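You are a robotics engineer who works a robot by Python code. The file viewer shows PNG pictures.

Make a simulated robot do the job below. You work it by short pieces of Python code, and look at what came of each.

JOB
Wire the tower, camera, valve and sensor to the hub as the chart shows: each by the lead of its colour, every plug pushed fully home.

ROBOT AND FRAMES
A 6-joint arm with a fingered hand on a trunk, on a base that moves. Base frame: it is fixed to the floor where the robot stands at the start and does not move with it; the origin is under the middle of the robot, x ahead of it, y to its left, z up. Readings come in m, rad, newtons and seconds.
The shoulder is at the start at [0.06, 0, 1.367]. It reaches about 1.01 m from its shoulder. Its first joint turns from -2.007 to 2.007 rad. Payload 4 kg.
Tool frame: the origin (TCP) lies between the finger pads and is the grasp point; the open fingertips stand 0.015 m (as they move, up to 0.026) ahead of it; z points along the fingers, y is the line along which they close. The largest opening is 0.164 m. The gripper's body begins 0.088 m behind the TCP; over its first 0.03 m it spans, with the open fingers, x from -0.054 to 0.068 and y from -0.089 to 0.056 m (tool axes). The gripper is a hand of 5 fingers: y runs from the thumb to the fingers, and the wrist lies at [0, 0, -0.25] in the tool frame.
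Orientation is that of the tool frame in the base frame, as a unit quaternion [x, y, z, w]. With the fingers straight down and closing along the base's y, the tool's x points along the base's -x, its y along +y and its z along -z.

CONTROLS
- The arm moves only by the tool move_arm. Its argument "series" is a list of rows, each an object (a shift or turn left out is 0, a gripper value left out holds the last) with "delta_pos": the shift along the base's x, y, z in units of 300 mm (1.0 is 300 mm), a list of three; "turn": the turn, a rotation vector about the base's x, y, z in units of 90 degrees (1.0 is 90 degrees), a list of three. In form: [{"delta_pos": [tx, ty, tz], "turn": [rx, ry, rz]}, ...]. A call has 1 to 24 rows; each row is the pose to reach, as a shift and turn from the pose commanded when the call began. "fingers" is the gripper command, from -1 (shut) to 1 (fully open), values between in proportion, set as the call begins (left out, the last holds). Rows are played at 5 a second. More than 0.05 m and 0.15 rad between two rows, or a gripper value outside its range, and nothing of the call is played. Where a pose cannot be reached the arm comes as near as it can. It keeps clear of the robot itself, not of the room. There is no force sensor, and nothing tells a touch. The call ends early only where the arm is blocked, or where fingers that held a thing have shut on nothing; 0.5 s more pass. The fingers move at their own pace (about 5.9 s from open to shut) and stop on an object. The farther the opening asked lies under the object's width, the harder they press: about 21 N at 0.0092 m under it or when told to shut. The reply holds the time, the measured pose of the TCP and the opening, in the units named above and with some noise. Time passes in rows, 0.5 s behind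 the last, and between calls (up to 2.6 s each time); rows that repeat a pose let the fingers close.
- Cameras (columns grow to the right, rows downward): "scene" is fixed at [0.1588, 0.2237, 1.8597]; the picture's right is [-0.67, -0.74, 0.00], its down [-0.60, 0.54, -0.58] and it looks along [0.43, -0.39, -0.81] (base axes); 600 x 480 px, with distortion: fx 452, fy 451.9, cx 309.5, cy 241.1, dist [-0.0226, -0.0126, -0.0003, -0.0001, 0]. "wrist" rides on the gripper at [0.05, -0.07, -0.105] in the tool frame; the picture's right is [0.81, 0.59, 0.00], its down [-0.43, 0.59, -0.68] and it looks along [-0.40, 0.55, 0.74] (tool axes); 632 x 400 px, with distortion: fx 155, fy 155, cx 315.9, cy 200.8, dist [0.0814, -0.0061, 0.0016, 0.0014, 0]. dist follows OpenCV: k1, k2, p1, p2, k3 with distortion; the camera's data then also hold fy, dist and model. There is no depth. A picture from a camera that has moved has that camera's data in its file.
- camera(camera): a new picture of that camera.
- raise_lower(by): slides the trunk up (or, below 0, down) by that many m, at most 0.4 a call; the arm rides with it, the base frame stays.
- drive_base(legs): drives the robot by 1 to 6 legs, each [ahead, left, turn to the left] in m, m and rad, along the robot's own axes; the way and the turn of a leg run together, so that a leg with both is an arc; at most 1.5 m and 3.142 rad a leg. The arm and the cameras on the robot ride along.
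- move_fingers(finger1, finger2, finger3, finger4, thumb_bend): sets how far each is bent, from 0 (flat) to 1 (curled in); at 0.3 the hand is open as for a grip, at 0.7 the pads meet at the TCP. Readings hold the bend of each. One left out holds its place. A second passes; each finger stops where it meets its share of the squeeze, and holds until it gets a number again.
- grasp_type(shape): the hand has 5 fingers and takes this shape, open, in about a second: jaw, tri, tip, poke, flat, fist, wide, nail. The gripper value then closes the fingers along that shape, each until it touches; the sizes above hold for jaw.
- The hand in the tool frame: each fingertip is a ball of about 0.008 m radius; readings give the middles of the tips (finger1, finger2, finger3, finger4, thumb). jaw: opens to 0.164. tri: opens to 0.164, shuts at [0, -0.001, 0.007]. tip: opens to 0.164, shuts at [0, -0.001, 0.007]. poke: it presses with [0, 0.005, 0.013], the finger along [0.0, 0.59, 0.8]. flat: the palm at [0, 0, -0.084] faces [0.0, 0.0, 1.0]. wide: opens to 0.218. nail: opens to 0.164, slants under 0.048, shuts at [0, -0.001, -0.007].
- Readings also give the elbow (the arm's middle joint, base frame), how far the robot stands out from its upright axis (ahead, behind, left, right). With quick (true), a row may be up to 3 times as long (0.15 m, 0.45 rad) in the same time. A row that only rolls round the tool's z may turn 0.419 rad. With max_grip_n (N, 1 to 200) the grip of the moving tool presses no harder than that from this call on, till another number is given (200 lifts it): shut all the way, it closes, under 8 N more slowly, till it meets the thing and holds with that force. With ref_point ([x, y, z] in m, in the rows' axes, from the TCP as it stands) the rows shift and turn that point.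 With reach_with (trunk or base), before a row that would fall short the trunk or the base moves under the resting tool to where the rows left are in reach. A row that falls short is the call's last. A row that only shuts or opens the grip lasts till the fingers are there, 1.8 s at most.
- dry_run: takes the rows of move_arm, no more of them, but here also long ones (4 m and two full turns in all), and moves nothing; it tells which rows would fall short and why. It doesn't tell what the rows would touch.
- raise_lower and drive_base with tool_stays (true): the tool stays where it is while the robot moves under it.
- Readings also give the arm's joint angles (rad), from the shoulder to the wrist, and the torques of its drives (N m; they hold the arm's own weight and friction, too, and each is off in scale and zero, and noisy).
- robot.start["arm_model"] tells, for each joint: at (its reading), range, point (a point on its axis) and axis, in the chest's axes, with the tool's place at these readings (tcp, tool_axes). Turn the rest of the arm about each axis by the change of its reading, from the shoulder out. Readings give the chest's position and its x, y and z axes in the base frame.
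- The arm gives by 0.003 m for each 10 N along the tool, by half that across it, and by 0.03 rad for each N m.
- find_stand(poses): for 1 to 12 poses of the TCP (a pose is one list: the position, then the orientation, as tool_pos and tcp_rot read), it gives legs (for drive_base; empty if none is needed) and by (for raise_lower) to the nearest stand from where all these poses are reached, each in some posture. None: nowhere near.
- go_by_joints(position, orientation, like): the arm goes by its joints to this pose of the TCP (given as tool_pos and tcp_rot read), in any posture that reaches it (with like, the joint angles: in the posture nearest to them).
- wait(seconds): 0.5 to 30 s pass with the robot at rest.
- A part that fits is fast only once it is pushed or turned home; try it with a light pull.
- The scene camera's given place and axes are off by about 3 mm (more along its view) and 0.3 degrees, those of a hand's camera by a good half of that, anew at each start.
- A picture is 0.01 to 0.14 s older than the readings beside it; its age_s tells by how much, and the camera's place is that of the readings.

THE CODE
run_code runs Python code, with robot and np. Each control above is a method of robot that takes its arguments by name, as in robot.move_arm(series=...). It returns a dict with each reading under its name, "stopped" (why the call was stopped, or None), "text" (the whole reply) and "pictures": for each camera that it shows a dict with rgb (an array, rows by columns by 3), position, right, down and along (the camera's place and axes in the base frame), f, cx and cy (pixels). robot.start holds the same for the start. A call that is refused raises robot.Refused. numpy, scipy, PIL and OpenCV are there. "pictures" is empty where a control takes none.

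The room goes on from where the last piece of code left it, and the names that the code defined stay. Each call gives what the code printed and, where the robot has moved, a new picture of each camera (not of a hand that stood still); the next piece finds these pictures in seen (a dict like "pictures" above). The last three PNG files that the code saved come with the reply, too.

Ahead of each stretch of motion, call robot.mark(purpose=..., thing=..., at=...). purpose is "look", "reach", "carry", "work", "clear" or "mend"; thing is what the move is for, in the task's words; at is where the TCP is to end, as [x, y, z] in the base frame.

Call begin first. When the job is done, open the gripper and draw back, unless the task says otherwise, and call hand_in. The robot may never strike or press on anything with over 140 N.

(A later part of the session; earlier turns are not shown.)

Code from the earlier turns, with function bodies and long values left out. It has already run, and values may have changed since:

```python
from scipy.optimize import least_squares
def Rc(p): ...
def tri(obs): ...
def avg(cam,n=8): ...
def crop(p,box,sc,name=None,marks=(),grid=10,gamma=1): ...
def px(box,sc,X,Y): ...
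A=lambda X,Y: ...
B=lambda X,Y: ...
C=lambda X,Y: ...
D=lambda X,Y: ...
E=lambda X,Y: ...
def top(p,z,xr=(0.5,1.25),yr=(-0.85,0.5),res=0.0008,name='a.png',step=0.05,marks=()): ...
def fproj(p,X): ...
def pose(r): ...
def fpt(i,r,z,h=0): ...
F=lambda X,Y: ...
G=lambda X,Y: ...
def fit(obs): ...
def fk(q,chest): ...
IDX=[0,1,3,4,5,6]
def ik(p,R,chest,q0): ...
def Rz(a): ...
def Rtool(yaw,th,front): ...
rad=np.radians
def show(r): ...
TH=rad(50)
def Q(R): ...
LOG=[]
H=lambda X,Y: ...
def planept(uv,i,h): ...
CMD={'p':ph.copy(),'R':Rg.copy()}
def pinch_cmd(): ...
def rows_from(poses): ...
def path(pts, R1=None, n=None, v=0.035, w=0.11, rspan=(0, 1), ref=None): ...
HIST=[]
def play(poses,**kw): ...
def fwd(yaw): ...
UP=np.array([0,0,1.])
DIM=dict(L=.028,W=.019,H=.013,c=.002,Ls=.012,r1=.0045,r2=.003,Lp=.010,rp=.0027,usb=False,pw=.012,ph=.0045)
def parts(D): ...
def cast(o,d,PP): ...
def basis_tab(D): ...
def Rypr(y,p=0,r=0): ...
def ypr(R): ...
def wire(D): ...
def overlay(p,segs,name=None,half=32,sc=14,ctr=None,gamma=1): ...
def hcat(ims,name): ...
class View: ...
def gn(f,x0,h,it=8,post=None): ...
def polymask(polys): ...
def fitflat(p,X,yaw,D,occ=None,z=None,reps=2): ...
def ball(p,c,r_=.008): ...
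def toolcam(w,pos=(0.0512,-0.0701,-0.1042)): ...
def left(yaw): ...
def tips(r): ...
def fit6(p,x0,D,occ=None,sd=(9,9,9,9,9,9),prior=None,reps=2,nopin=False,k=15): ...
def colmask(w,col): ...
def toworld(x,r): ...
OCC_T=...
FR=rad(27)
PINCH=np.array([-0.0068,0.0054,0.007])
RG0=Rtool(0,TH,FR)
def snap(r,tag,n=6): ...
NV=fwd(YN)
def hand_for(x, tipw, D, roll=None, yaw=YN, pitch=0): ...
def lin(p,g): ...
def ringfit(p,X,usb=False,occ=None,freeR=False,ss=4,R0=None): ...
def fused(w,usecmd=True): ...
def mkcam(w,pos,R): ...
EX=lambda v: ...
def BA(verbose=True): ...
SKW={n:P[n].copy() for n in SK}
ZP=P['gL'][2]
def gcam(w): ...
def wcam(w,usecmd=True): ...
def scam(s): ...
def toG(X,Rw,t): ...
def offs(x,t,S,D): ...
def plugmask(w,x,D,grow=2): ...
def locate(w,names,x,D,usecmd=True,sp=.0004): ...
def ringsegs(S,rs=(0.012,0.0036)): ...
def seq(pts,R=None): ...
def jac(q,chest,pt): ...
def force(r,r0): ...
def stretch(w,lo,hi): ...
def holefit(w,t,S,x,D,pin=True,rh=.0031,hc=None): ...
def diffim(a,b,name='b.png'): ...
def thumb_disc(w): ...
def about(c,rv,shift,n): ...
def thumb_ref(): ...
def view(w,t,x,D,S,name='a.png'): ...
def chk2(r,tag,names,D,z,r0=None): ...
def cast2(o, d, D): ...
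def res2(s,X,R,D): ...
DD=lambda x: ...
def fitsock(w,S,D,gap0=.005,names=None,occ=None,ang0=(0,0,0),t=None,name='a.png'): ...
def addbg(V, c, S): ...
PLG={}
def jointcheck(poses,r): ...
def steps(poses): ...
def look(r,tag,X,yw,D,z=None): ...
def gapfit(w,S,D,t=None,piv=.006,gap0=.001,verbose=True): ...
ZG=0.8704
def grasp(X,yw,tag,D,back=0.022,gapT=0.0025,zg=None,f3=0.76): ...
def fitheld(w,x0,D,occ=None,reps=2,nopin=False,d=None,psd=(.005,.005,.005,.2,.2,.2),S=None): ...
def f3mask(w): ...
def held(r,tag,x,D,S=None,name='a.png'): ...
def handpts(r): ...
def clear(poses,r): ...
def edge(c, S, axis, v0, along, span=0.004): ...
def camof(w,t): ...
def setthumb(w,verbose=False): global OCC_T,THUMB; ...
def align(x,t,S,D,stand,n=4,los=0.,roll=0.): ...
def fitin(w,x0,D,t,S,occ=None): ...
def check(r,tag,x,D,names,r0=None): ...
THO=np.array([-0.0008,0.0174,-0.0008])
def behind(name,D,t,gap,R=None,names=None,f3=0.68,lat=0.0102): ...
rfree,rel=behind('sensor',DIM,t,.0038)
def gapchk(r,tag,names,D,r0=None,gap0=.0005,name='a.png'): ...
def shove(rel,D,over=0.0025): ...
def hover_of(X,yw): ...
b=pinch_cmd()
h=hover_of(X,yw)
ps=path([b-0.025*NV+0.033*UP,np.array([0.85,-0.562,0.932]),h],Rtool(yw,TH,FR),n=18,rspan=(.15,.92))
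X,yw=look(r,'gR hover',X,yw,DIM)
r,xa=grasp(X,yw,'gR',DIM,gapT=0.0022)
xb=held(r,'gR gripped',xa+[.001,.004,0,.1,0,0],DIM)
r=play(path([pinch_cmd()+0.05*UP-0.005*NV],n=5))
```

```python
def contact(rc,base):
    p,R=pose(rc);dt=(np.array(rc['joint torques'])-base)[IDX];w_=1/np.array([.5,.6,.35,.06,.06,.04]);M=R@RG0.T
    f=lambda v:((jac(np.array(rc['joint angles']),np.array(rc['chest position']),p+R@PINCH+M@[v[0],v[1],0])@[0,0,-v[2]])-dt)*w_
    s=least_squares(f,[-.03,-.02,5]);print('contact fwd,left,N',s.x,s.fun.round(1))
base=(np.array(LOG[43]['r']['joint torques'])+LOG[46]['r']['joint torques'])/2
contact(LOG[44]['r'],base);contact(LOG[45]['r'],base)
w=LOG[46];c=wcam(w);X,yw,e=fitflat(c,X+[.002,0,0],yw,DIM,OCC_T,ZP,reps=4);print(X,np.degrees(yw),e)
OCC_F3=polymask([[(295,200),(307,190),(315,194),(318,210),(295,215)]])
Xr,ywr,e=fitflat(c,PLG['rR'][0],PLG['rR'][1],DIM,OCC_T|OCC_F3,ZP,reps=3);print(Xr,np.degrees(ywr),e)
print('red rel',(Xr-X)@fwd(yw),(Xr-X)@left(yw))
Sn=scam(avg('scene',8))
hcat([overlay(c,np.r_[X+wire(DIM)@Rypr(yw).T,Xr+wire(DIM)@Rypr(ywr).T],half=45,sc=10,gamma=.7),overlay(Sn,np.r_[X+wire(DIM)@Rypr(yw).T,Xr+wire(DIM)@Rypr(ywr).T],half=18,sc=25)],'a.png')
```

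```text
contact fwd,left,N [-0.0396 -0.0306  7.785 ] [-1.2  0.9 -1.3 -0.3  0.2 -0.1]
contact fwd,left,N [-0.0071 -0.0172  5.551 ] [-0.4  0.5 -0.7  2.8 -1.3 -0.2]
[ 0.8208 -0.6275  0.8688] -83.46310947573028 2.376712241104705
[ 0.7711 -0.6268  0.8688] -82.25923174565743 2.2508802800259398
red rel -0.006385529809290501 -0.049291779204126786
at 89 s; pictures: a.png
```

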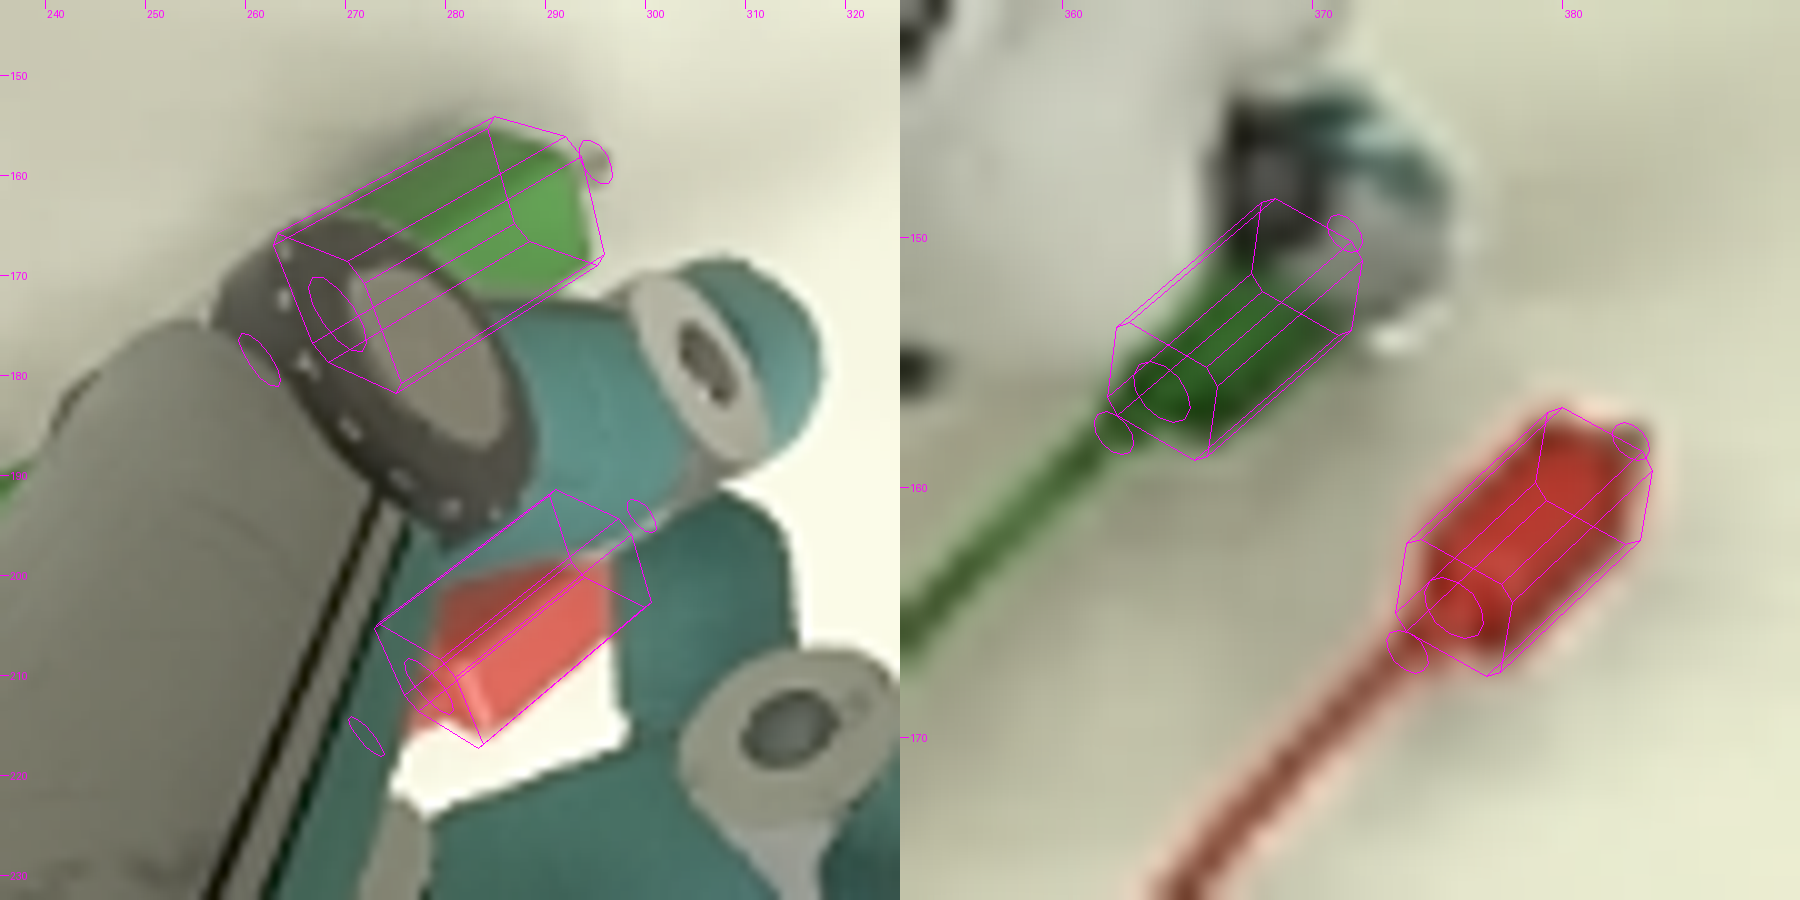

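```python
def grasp(X,yw,tag,D,back=0.022,gapT=0.0025,zg=None,f3=0.76,n=6):
    ly=THO[1]-0.008-gapT-D['W']/2
    g=X-back*fwd(yw)-ly*left(yw); g[2]=ZG if zg is None else zg
    r=play(path([g+0.016*UP,g],Rtool(yw,TH,FR),n=n,rspan=(0,.6))); tips(r)
    w=snap(r,tag+' down',4);setthumb(w);t=fused(w,False);c=wcam(w,False);X2,y2,e=fitflat(c,X,yw,D,OCC_T,X[2]);x=toG(X2,Rypr(y2),t);print('before',(x[:3]*1000).round(1),np.degrees(x[3:]).round(1),e)
    f3u=(RG0@(np.array(r['fingertips'][2])-PINCH))[2]
    if abs(x[0]-back)>.004 or abs(x[1]-ly)>.0035 or x[2]<X[2]-g[2]-.0017 or f3u>.0015: overlay(c,X2+wire(D)@Rypr(y2).T,'a.png',half=28,sc=13);raise RuntimeError('not closing')
    r=robot.move_fingers(finger3=f3); tips(r); print(r['time'],r['joint torques'])
    return r,x
robot.mark(purpose='mend',thing='right plug of the green lead, which slipped',at=(X-0.022*fwd(yw)-Rtool(yw,TH,FR)@PINCH).tolist())
r=robot.move_fingers(finger3=0.607,thumb_bend=0.69); tips(r)
r,xa=grasp(X,yw,'gR2',DIM,gapT=0.0022,n=8)
xb=held(r,'gR gripped2',xa+[.001,.004,0,.1,0,0],DIM)
```

```text
f3 [  0.1 -19.1   0.1] thumb [-1.5 17.  -0.8] f4 [-25.7  11.   53.8] [0.15, 0.08, 0.61, 1.0, 0.69] None
t 91.5 stopped None err mm [ 0.6 -0.5  0.2] rot err [-0.0029 -0.0006  0.001 ] tq [-0.49, -27.25, 0.4, -6.63, -0.42, -0.75, 0.06]
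f3 [ -1.4 -20.2  -0.2] thumb [-1.5 17.  -0.8] f4 [-25.7  11.   53.8] [0.15, 0.08, 0.6, 1.0, 0.69] None
gR2 down 47
thumb [-0.7 17.1 -0.8]
before [23.5 -0.7 -2. ] [-0.7 -0.1  0. ] 4.602169474124085
f3 [ 2.2 -9.5  2.6] thumb [-0.3 17.5 -1. ] f4 [-25.7  11.   53.8] [0.15, 0.08, 0.65, 1.0, 0.69] None
92.7 [-0.17, -26.02, 0.42, -6.96, -0.21, -0.56, 0.05]
gR gripped2 48
thumb [-1.1 18.3 -1.2]
plug mm [23.05  5.3  -1.38] ypr deg [ 4.9  0.9 -7.3] tip [31.02  5.99 -1.26] bloom 0.23 rms 3.5
at 93 s; pictures: scene, wrist, a.png
```

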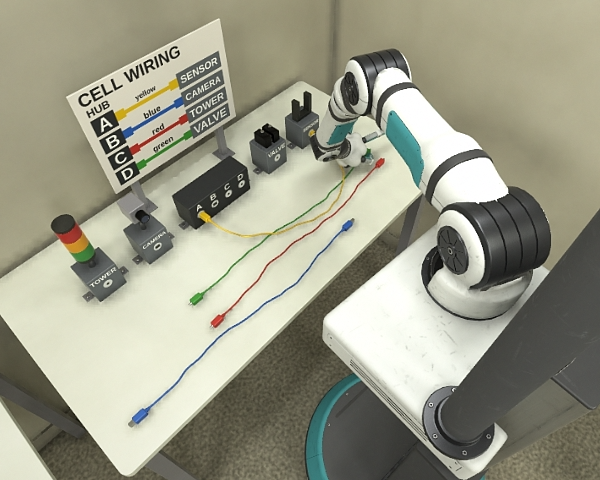

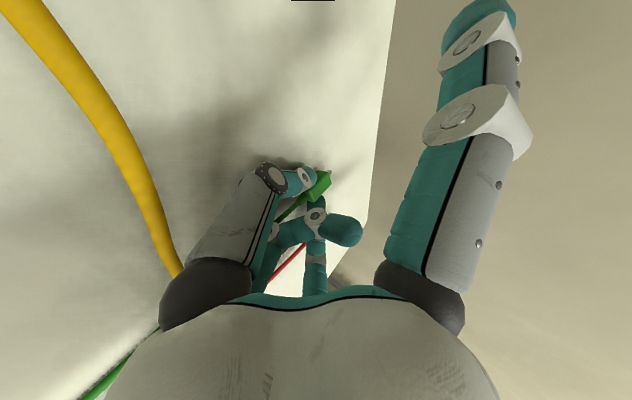

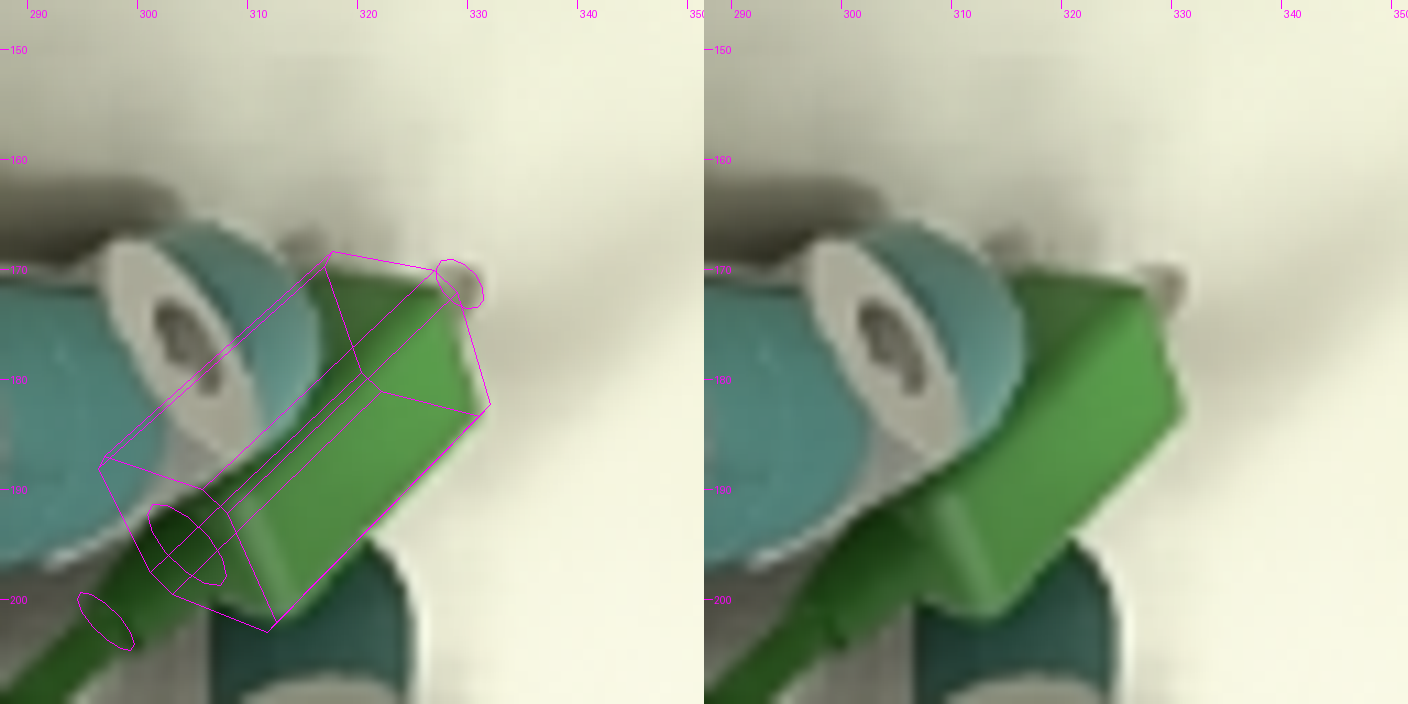

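```python
def carry(name,x,D,vias,thing,n,rspan=(.1,.75),names=None,stand=0.010):
    global rfree
    S=SKW[name];g,Rt=hand_for(x,S-stand*NV,D,roll=0)
    ps=path(vias+[g-0.025*NV+0.002*UP,g],Rt,n=n,rspan=rspan);steps(ps);jointcheck(ps,r);clear([(ps[-1][0]+(stand+.012)*NV,Rt)],r)
    assert clear(ps,r)>.005
    robot.mark(purpose='carry',thing=thing,at=(ps[-1][0]+stand*NV).tolist())
    r_=play(ps);tips(r_);rfree=r_
    x=held(r_,name+' pre',x,D,S);t=locate(LOG[-1],names or [name],x,D);LOG[-1]['t']=t;offs(x,t,S,D)
    c=camof(LOG[-1],t);print('bottom',edge(c,S,2,-.044,(.012,.026)),'R',ringfit(c,S,D['usb'],OCC_T|plugmask(LOG[-1],x,D),True)[3])
    return r_,x,t
b=pinch_cmd()
r,xe,t=carry('valve',xb,DIM,[b+0.035*UP-0.003*NV,np.array([0.783,-0.555,0.935]),np.array([0.785,-0.46,0.935]),np.array([0.835,-0.398,0.92])],'green plug to the valve socket',22,rspan=(.08,.62))
```

```text
22 rows; max step 0.023 0.1549561880695028
q min [ 0.37  1.05  1.24 -0.82 -0.75  0.42  0.  ] max [ 0.62  1.41  1.99  1.56 -0.59  1.55  0.  ] step [0.05 0.07 0.15 0.27 0.06 0.16 0.  ]
clearance [(('f3', 'valve'), 10), (('th', 'valve'), 10), (('f2d', 'vtop'), 12), (('f1d', 'vtop'), 16)]
clearance [(('f2d', 'vtop'), 22), (('f2', 'vtop'), 25), (('f1d', 'vtop'), 26), (('f1', 'vtop'), 28)]
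Traceback (most recent call last):
  File "code82", line 13, in <module>
    r,xe,t=carry('valve',xb,DIM,[b+0.035*UP-0.003*NV,np.array([0.783,-0.555,0.935]),np.array([0.785,-0.46,0.935]),np.array([0.835,-0.398,0.92])],'green plug to the valve socket',22,rspan=(.08,.62))
           ~~~~~^^^^^^^^^^^^^^^^^^^^^^^^^^^^^^^^^^^^^^^^^^^^^^^^^^^^^^^^^^^^^^^^^^^^^^^^^^^^^^^^^^^^^^^^^^^^^^^^^^^^^^^^^^^^^^^^^^^^^^^^^^^^^^^^^^^^^^^^^^^^^^^^^^^^^^^^^^^^^^^^^^^^^^^^^^^^^^^^^^^^^
  File "code82", line 8, in carry
    r_=play(ps);tips(r_);rfree=r_
  File "code14", line 22, in play
    r=robot.move_arm(series=rows_from(poses),**kw)
Refused: row 10 steps farther than a row can; nothing moved
at 93 s; pictures: scene, wrist
```

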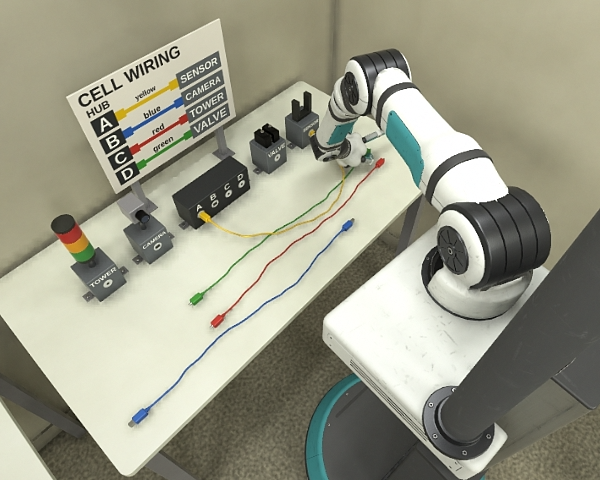

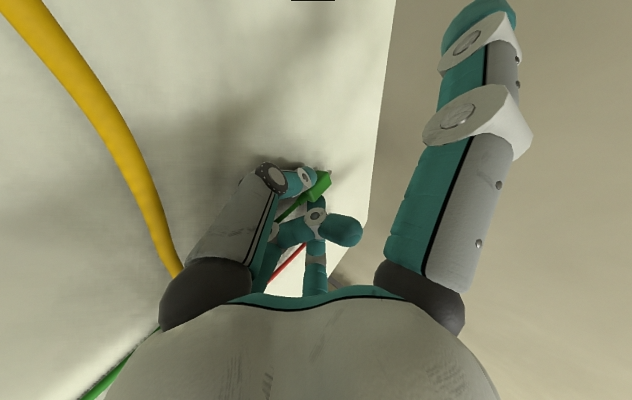

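```python
r,xe,t=carry('valve',xb,DIM,[b+0.035*UP-0.003*NV,np.array([0.783,-0.555,0.935]),np.array([0.785,-0.46,0.935]),np.array([0.835,-0.398,0.92])],'green plug to the valve socket',24,rspan=(.07,.66))
```

```text
24 rows; max step 0.021 0.1300399941986733
q min [ 0.37  1.05  1.23 -0.78 -0.75  0.42  0.  ] max [ 0.58  1.41  2.    1.56 -0.59  1.55  0.  ] step [0.04 0.06 0.13 0.23 0.05 0.14 0.  ]
clearance [(('f3', 'valve'), 10), (('th', 'valve'), 10), (('f2d', 'vtop'), 12), (('f1d', 'vtop'), 16)]
clearance [(('f2d', 'vtop'), 22), (('f2', 'vtop'), 25), (('f1d', 'vtop'), 26), (('f1', 'vtop'), 28)]
t 97.9 stopped None err mm [1.3 0.8 0. ] rot err [-0.0045 -0.0006 -0.0019] tq [0.24, -25.81, 0.25, -5.29, 0.28, -1.04, -0.03]
f3 [  2.2 -11.6   1. ] thumb [-1.6 16.9  0.3] f4 [-25.7  11.   53.8] [0.15, 0.08, 0.64, 1.0, 0.69] None
valve pre 49
thumb [-0.9 17.5 -0.9]
plug mm [24.41  3.6  -2.6 ] ypr deg [ 2.1 -5.5 -5.1] tip [32.37  3.89 -3.37] bloom 0.16 rms 3.0
locate [-0.53 -0.11 -0.52 -0.01  0.25 -0.04] [-0.5  0.2] [np.float64(5.9)]
tip-socket mm (in,left,up) [-9.44 -1.85 -2.93] ypr [-2.1 -6.8  2. ]
bottom (-42.51, 40.4) R 0.012043434505607175
at 98 s; pictures: scene, wrist, a.png
```

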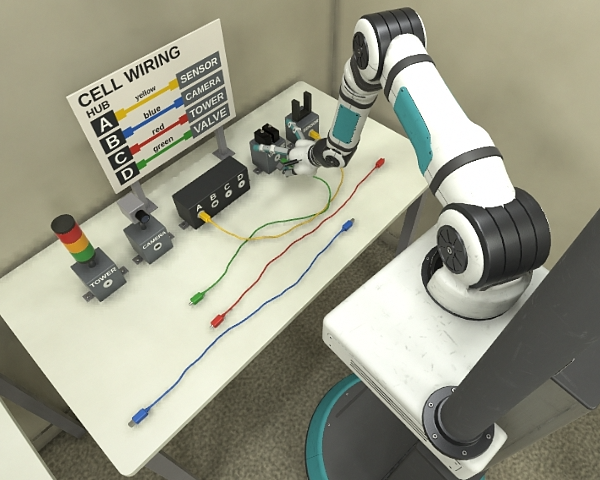

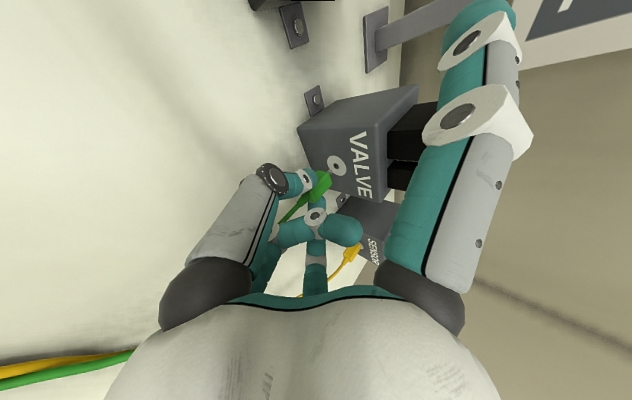

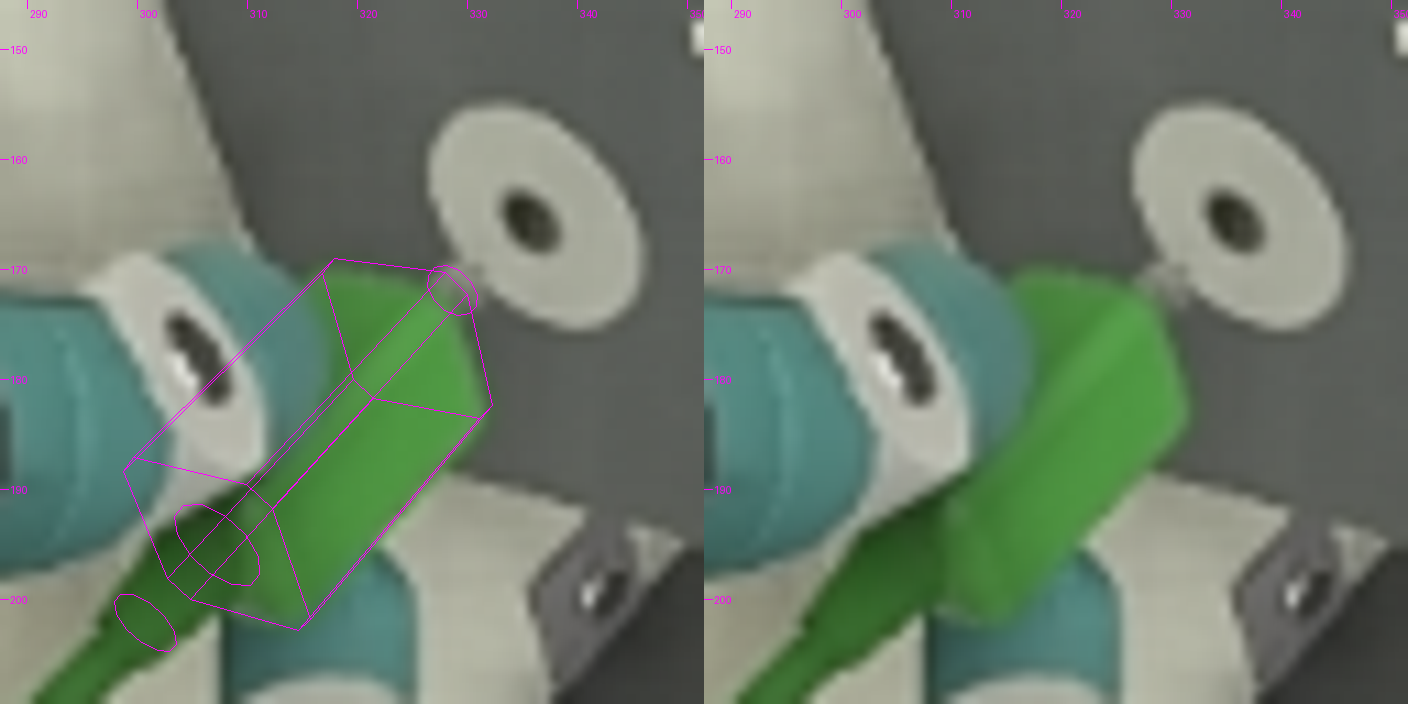

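```python
w=LOG[49]
for y0 in(5,7):
    x0=xb.copy();x0[3]=rad(y0);xe=fitheld(w,x0,DIM,nopin=False,psd=(.005,.005,.005,.001,.2,.2),S=SKW['valve'],reps=3);offs(xe,t,SKW['valve'],DIM)
x0[3]=rad(6);xe=fitheld(w,x0,DIM,nopin=False,psd=(.005,.005,.005,.001,.2,.2),S=SKW['valve'],reps=3);offs(xe,t,SKW['valve'],DIM)
def grn(w): t_=dict(w);a=w['rgb'];t_['rgb']=np.repeat((255*3*(a[...,1]-.5*a[...,0]-.5*a[...,2])/(a.sum(-1)+30))[...,None],3,-1);return t_
hcat([overlay(gcam(LOG[48]),xb[:3]+wire(DIM)@Rypr(*xb[3:]).T,half=26,sc=16,ctr=(312,188),gamma=.7),overlay(gcam(w),xe[:3]+wire(DIM)@Rypr(*xe[3:]).T,half=26,sc=16,ctr=(312,188),gamma=.7)],'a.png')
```

```text
plug mm [23.89  4.82 -1.18] ypr deg [ 5.  -2.3 -4.3] tip [31.85  5.51 -1.5 ] bloom 0.02 rms 3.3
tip-socket mm (in,left,up) [-9.79 -0.43 -0.86] ypr [ 0.4 -3.2  2.9]
plug mm [23.1   5.54 -0.57] ypr deg [ 7.  -0.8 -3.3] tip [31.04  6.52 -0.68] bloom 0.05 rms 3.4
tip-socket mm (in,left,up) [-10.49   0.53   0.1 ] ypr [ 2.2 -1.5  3.8]
plug mm [23.26  5.16 -0.64] ypr deg [ 6.  -1.3 -5.3] tip [31.21  6.   -0.82] bloom 0.02 rms 3.3
tip-socket mm (in,left,up) [-10.37   0.02  -0.11] ypr [ 1.3 -2.1  1.9]
at 98 s; pictures: a.png
```

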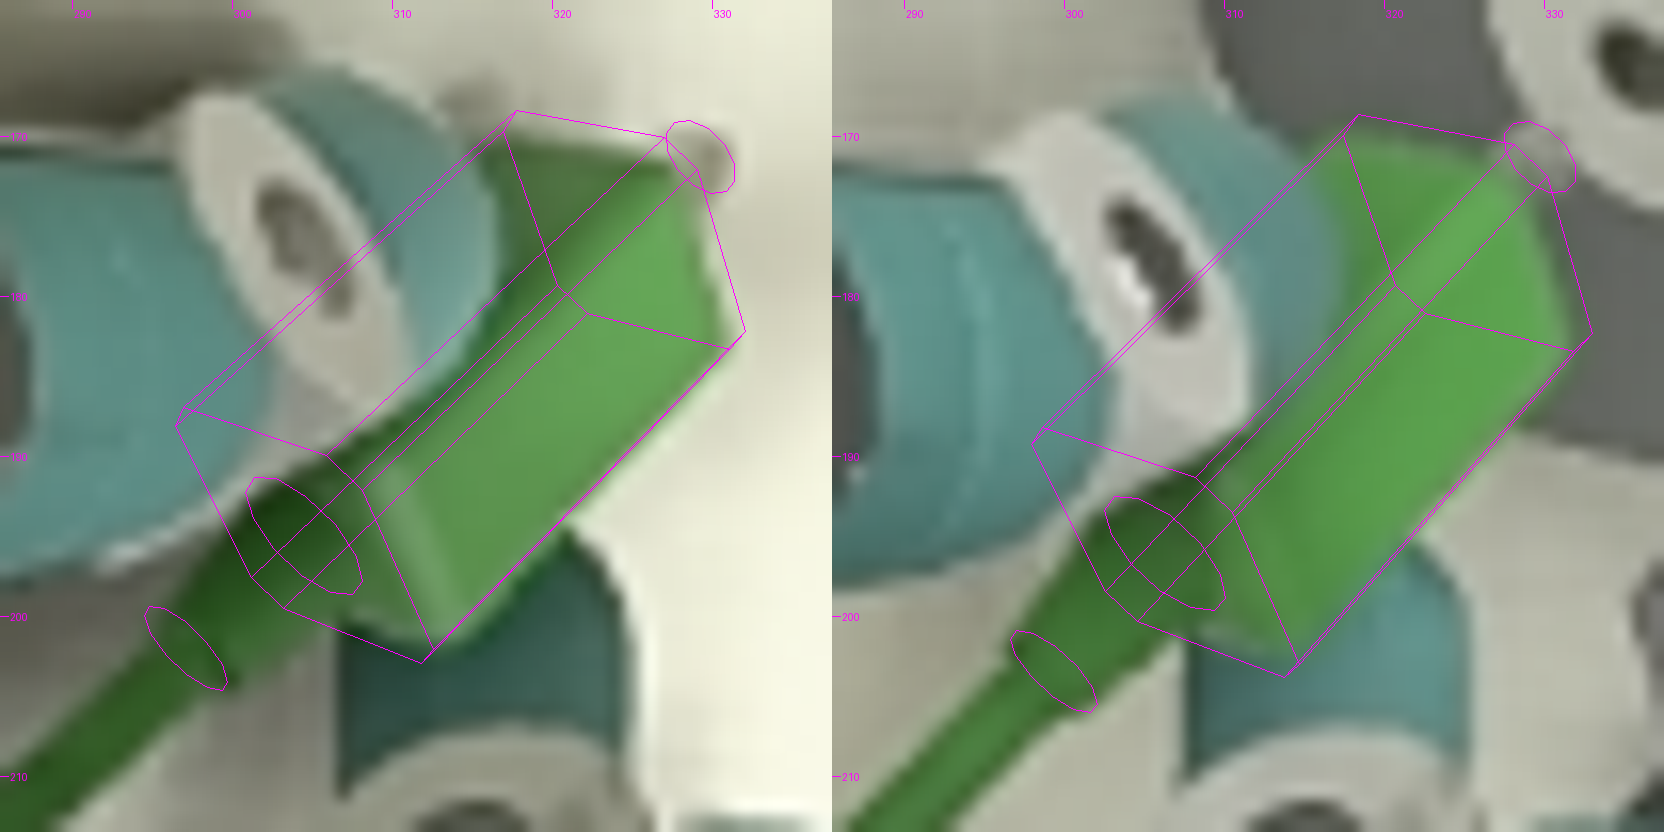

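```python
def held(r,tag,x,D,S=None,name='a.png',ysd=None):
    w=snap(r,tag);setthumb(w);ysd=(.2 if S is None else .003) if ysd is None else ysd
    x=fitheld(w,x,D,nopin=S is not None and not D['usb'],S=S,reps=3,psd=(.005,.005,.005,ysd,.2,.2));w['x']=x
    hcat([overlay(gcam(w),x[:3]+wire(D)@Rypr(*x[3:]).T,half=32,sc=11,ctr=(320,178),gamma=.8),crop(w,(288,146,352,210),11,gamma=.8)],name);return x
def mouth(name,x,t,D,names=None,los=0.,stand=.0025):
    global rfree
    S=SKW[name];r=play(align(x,t,S,D,stand,n=3,los=los));tips(r);rfree=r
    x=held(r,name+' mouth',x,D,S);t=locate(LOG[-1],names or [name],x,D);LOG[-1]['t']=t;d=offs(x,t,S,D);view(LOG[-1],t,x,D,S);return r,x,t,d
r,xf,t,d=mouth('valve',xe,t,DIM)
```

```text
t 98.8 stopped None err mm [ 0.9 -0.7  0.3] rot err [-0.0028  0.0009  0.0006] tq [-0.28, -26.2, 0.11, -5.1, 0.26, -1.08, 0.04]
f3 [  2.2 -11.6   1. ] thumb [-1.6 16.9  0.3] f4 [-25.7  11.   53.8] [0.15, 0.08, 0.64, 1.0, 0.69] None
valve mouth 50
thumb [-1.  17.5 -0.8]
plug mm [23.27  5.17 -1.07] ypr deg [ 6.  -1.8 -3.8] tip [31.22  6.01 -1.32] bloom 0.17 rms 3.7
locate [-0.49 -0.19 -0.41 -0.01  0.17 -0.07] [-0.4  0.2] [np.float64(6.9)]
tip-socket mm (in,left,up) [-2.78 -0.56 -0.27] ypr [ 0.2 -0.6  1.5]
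at 99 s; pictures: scene, wrist, a.png
```

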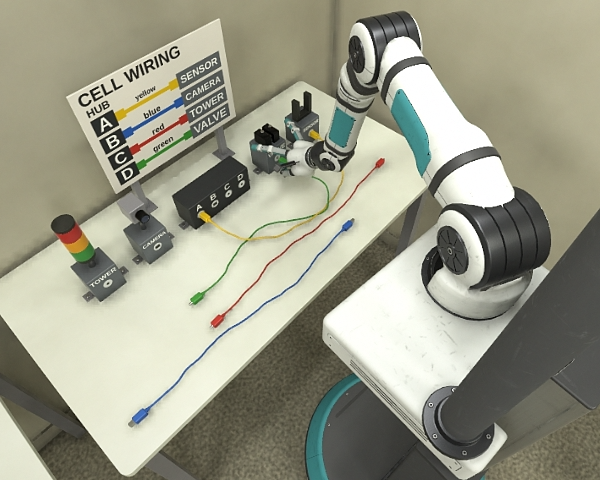

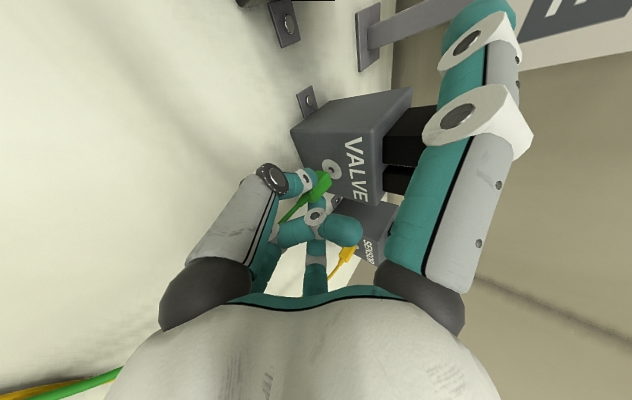

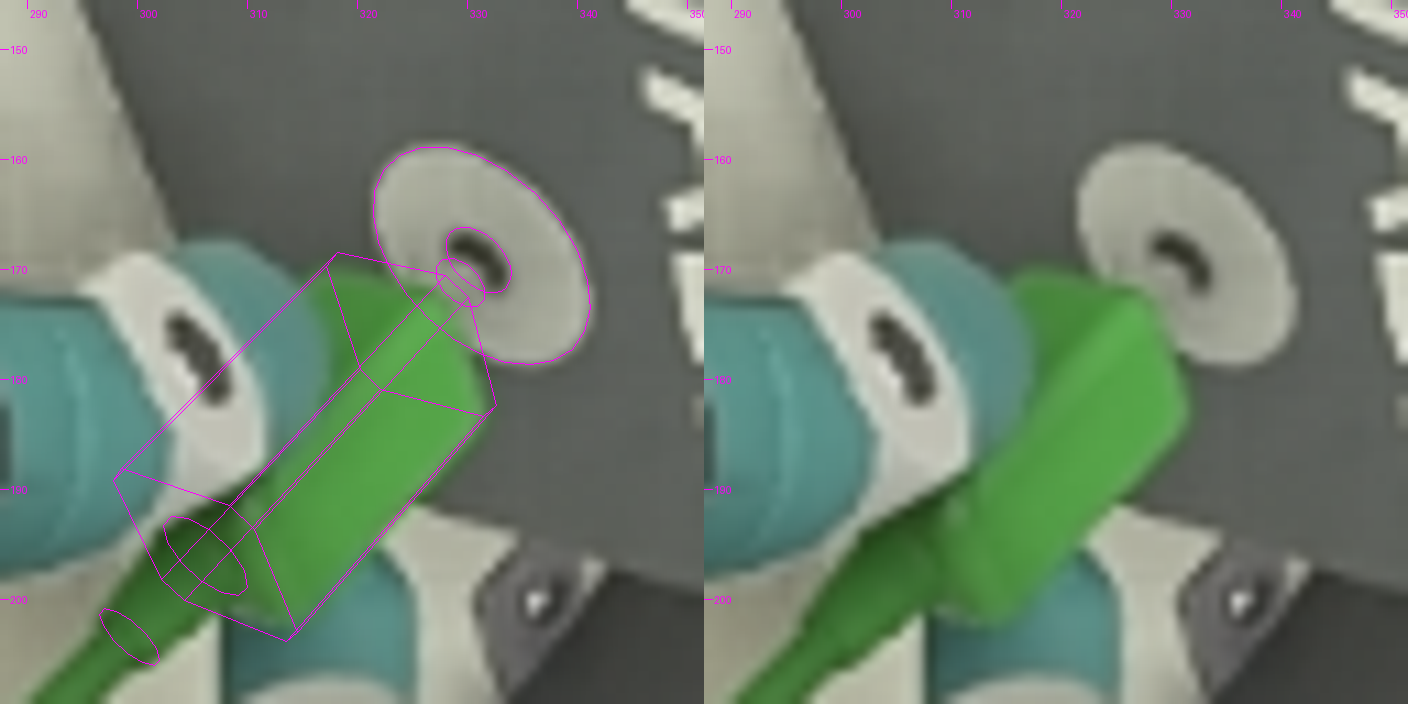

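```python
import inspect
b=pinch_cmd()-d
robot.mark(purpose='work',thing='green plug into the valve',at=(CMD['p']-d+0.010*NV).tolist())
r=play(seq([b+k*NV for k in(-.001,.001,.004,.007,.010)]))
xi,t,gap=check(r,'valve in',xf,DIM,['valve'],rfree)
```

```text
t 100.3 stopped None err mm [ 0.4  0.4 -0.6] rot err [-0.0023  0.0032  0.0031] tq [-1.27, -27.58, 0.45, -7.25, 0.33, -1.62, -0.01]
f3 [  0.2 -10.5   0.5] thumb [-1.6 16.9  0.3] f4 [-25.7  11.   53.8] [0.15, 0.08, 0.64, 1.0, 0.69] None
force by hand N (in,left,up) [ 5.3 -0.4 -1.5] res [-0.   0.3  0.2  0.2 -0.2  0.5]
valve in 51
thumb [-0.9 17.4 -0.7]
locate [-0.7  -0.59 -0.21 -0.02  0.04 -0.07] [-0.2  0.3] [np.float64(3.0)]
plug mm [23.35 -2.88 -7.16] ypr deg [-10.4 -12.3 -16.4] tip [31.04 -4.29 -8.86] bloom 0.14 rms 3.6
tip-socket mm (in,left,up) [ 8.38 -9.25 -9.39] ypr [-15.1 -12.7 -10.9]
IN: plug mm [15.53  4.27  0.21] [ 6.1 -2.5 -6.6] gap,left,up [6.34 0.03 0.14] ypr to socket [ 0.3 -1.3 -1.3] rms 4.1
at 100 s; pictures: scene, wrist, a.png
```

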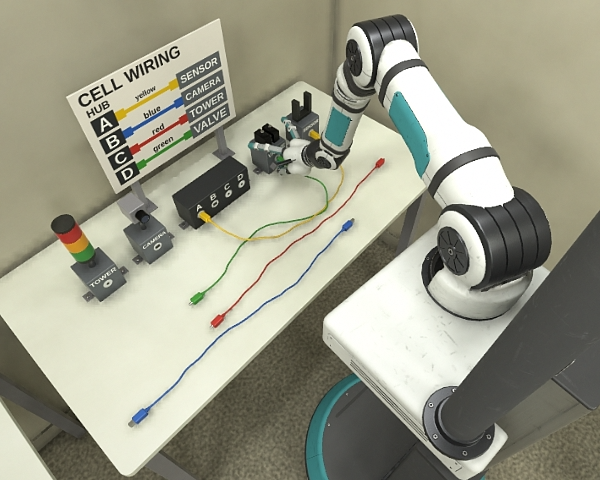

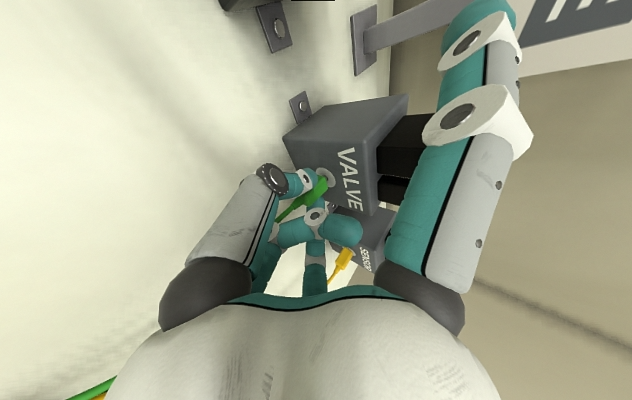

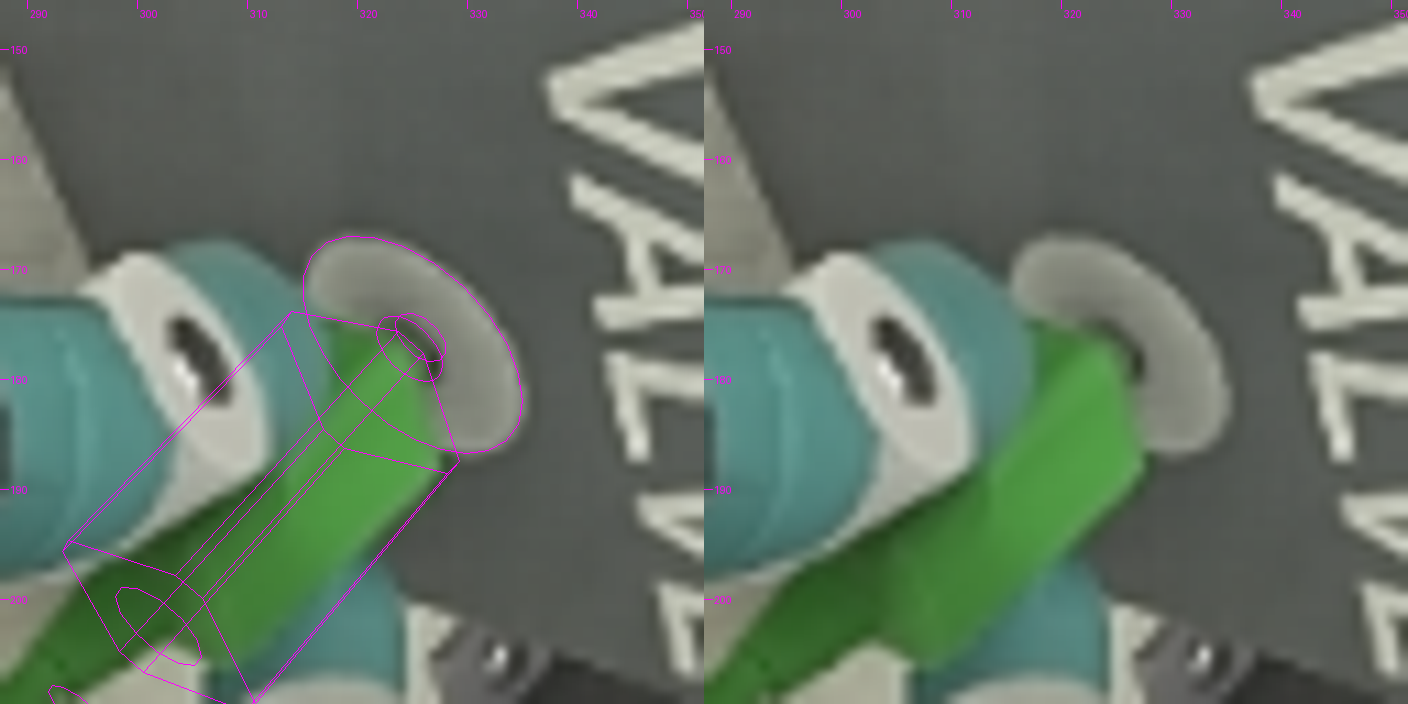

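```python
for i,w in enumerate(LOG):
    print(i,w['tag'],None if 'x' not in w else ((w['x'][:3]*1000).round(1),np.degrees(w['x'][3:6]).round(1)), [k for k in w.keys()][-6:] if i==len(LOG)-1 else '')
```

```text
0 yL far None 
1 yL near None 
2 yL down None 
3 yL gripped None 
4 yL lifted None 
5 yL dropped None 
6 yL eased None 
7 yL reopened None 
8 yL down2 None 
9 yL gripped2 None 
10 yL lifted2 None 
11 A pre None 
12 A mouth None 
13 A in6 None 
14 A hold None 
15 A firmer None 
16 A in10 None 
17 A straight (array([16.7,  5.5, -3.7]), array([15.2,  0.1,  7.6])) 
18 A push3 (array([16. ,  4.2, -2.9]), array([14.7,  2.8, 15. ])) 
19 A twist (array([15.9,  3.2, -3.9]), array([12.2, -0.1, 22.5])) 
20 A push4 (array([12.7,  2.5, -4. ]), array([12.9, -0.3, 21.3])) 
21 A relax (array([14.3,  2.7, -5. ]), array([11.8, -3.8, 18.2])) 
22 A pull (array([15.9,  2.7, -4.8]), array([10.7, -3.9, 13.9])) 
23 A released None 
24 A behind None 
25 A behind closed None 
26 A behind closed2 None 
27 A shoulder1 None 
28 A shoulder2 None 
29 A shoulder3 None 
30 A pull None 
31 A free None 
32 yR hover None 
33 yR down None 
34 yR gripped (array([22.4,  5.4, -0.1]), array([ 5.9, -0.3, -0.6])) 
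35 sensor pre (array([22.3,  5.3,  0.1]), array([ 5.5,  1.3, -6.7])) 
36 sensor mouth (array([23. ,  5. , -0.4]), array([ 6.1,  1.3, -4.8])) 
37 sensor in (array([20.7,  4.2, -1.1]), array([4.4, 2.7, 0.7])) 
38 sensor in2 (array([12.5,  4.6, -1.6]), array([ 2.1,  4.1, -0. ])) 
39 sensor behind None 
40 sensor home None 
41 sensor home2 None 
42 sensor free None 
43 gR hover None 
44 gR down None 
45 gR gripped (array([22.3,  3. , -4. ]), array([ 1.6, -0. , -0.5])) 
46 gR lifted (array([21.8,  4.4, -5.3]), array([  6.3, -11.8,   5.5])) 
47 gR2 down None 
48 gR gripped2 (array([23.1,  5.3, -1.4]), array([ 4.9,  0.9, -7.3])) 
49 valve pre (array([24.4,  3.6, -2.6]), array([ 2.1, -5.5, -5.1])) 
50 valve mouth (array([23.3,  5.2, -1.1]), array([ 6. , -1.8, -3.8])) 
51 valve in (array([15.5,  4.3,  0.2]), array([ 6.1, -2.5, -6.6])) ['rgb', 'r', 'tag', 'cmd', 't', 'x']
at 100 s; pictures: none, as the robot has not moved
```

```python
w=LOG[-1];S=SKW['valve']
for x0 in [xi,xi+[.001,0,-.001,0,0,0],xi+[-.001,0.0005,.001,0,0,0]]:
    x=fitheld(w,x0,DIM,nopin=True,S=S,reps=3,psd=(.005,.005,.005,.03,.2,.2));offs(x,t,S,DIM)
z=gapfit(w,S,DIM,gap0=.006,piv=0.001)
for i in (13,16,37,38):
    w_=LOG[i]
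    if 't' in w_:
        gapfit(w_,SKW['A' if i<30 else 'sensor'],DIM,gap0=.004,piv=.002)
print([h['joint torques'] for h in HIST[-3:]])
hcat([crop(LOG[i],(296,154,344,202),10,gamma=.8) for i in (37,38,51)],'a.png')
hcat([crop(LOG[i],(296,154,344,202),10,gamma=.8) for i in (36,50,16)],'b.png')
```

```text
plug mm [14.49  4.85  1.29] ypr deg [ 8.4 -0.9 -9.5] tip [22.41  6.01  1.17] bloom -0.8 rms 4.3
tip-socket mm (in,left,up) [0.66 0.92 1.48] ypr [ 2.4  0.4 -4.3]
plug mm [15.67  5.18  1.14] ypr deg [ 9.4  1.9 -6.3] tip [23.56  6.5   1.4 ] bloom -0.55 rms 4.0
tip-socket mm (in,left,up) [1.85 1.26 1.76] ypr [ 3.3  3.3 -1.1]
plug mm [14.64  5.41  1.49] ypr deg [10.6 -0.1 -8.2] tip [22.5   6.89  1.48] bloom -0.75 rms 4.3
tip-socket mm (in,left,up) [0.84 1.75 1.87] ypr [ 4.6  1.4 -3. ]
valve in GAP 6.22 yaw,roll [ 0.1 -3.8] bloom -0.25 rms 4.1
sensor in GAP 4.46 yaw,roll [-1.9  6.9] bloom 0.19 rms 4.2
sensor in2 GAP 3.6 yaw,roll [-4.2  2.2] bloom 0.19 rms 4.0
[[0.24, -25.81, 0.25, -5.29, 0.28, -1.04, -0.03], [-0.28, -26.2, 0.11, -5.1, 0.26, -1.08, 0.04], [-1.27, -27.58, 0.45, -7.25, 0.33, -1.62, -0.01]]
at 100 s; pictures: a.png, b.png
```

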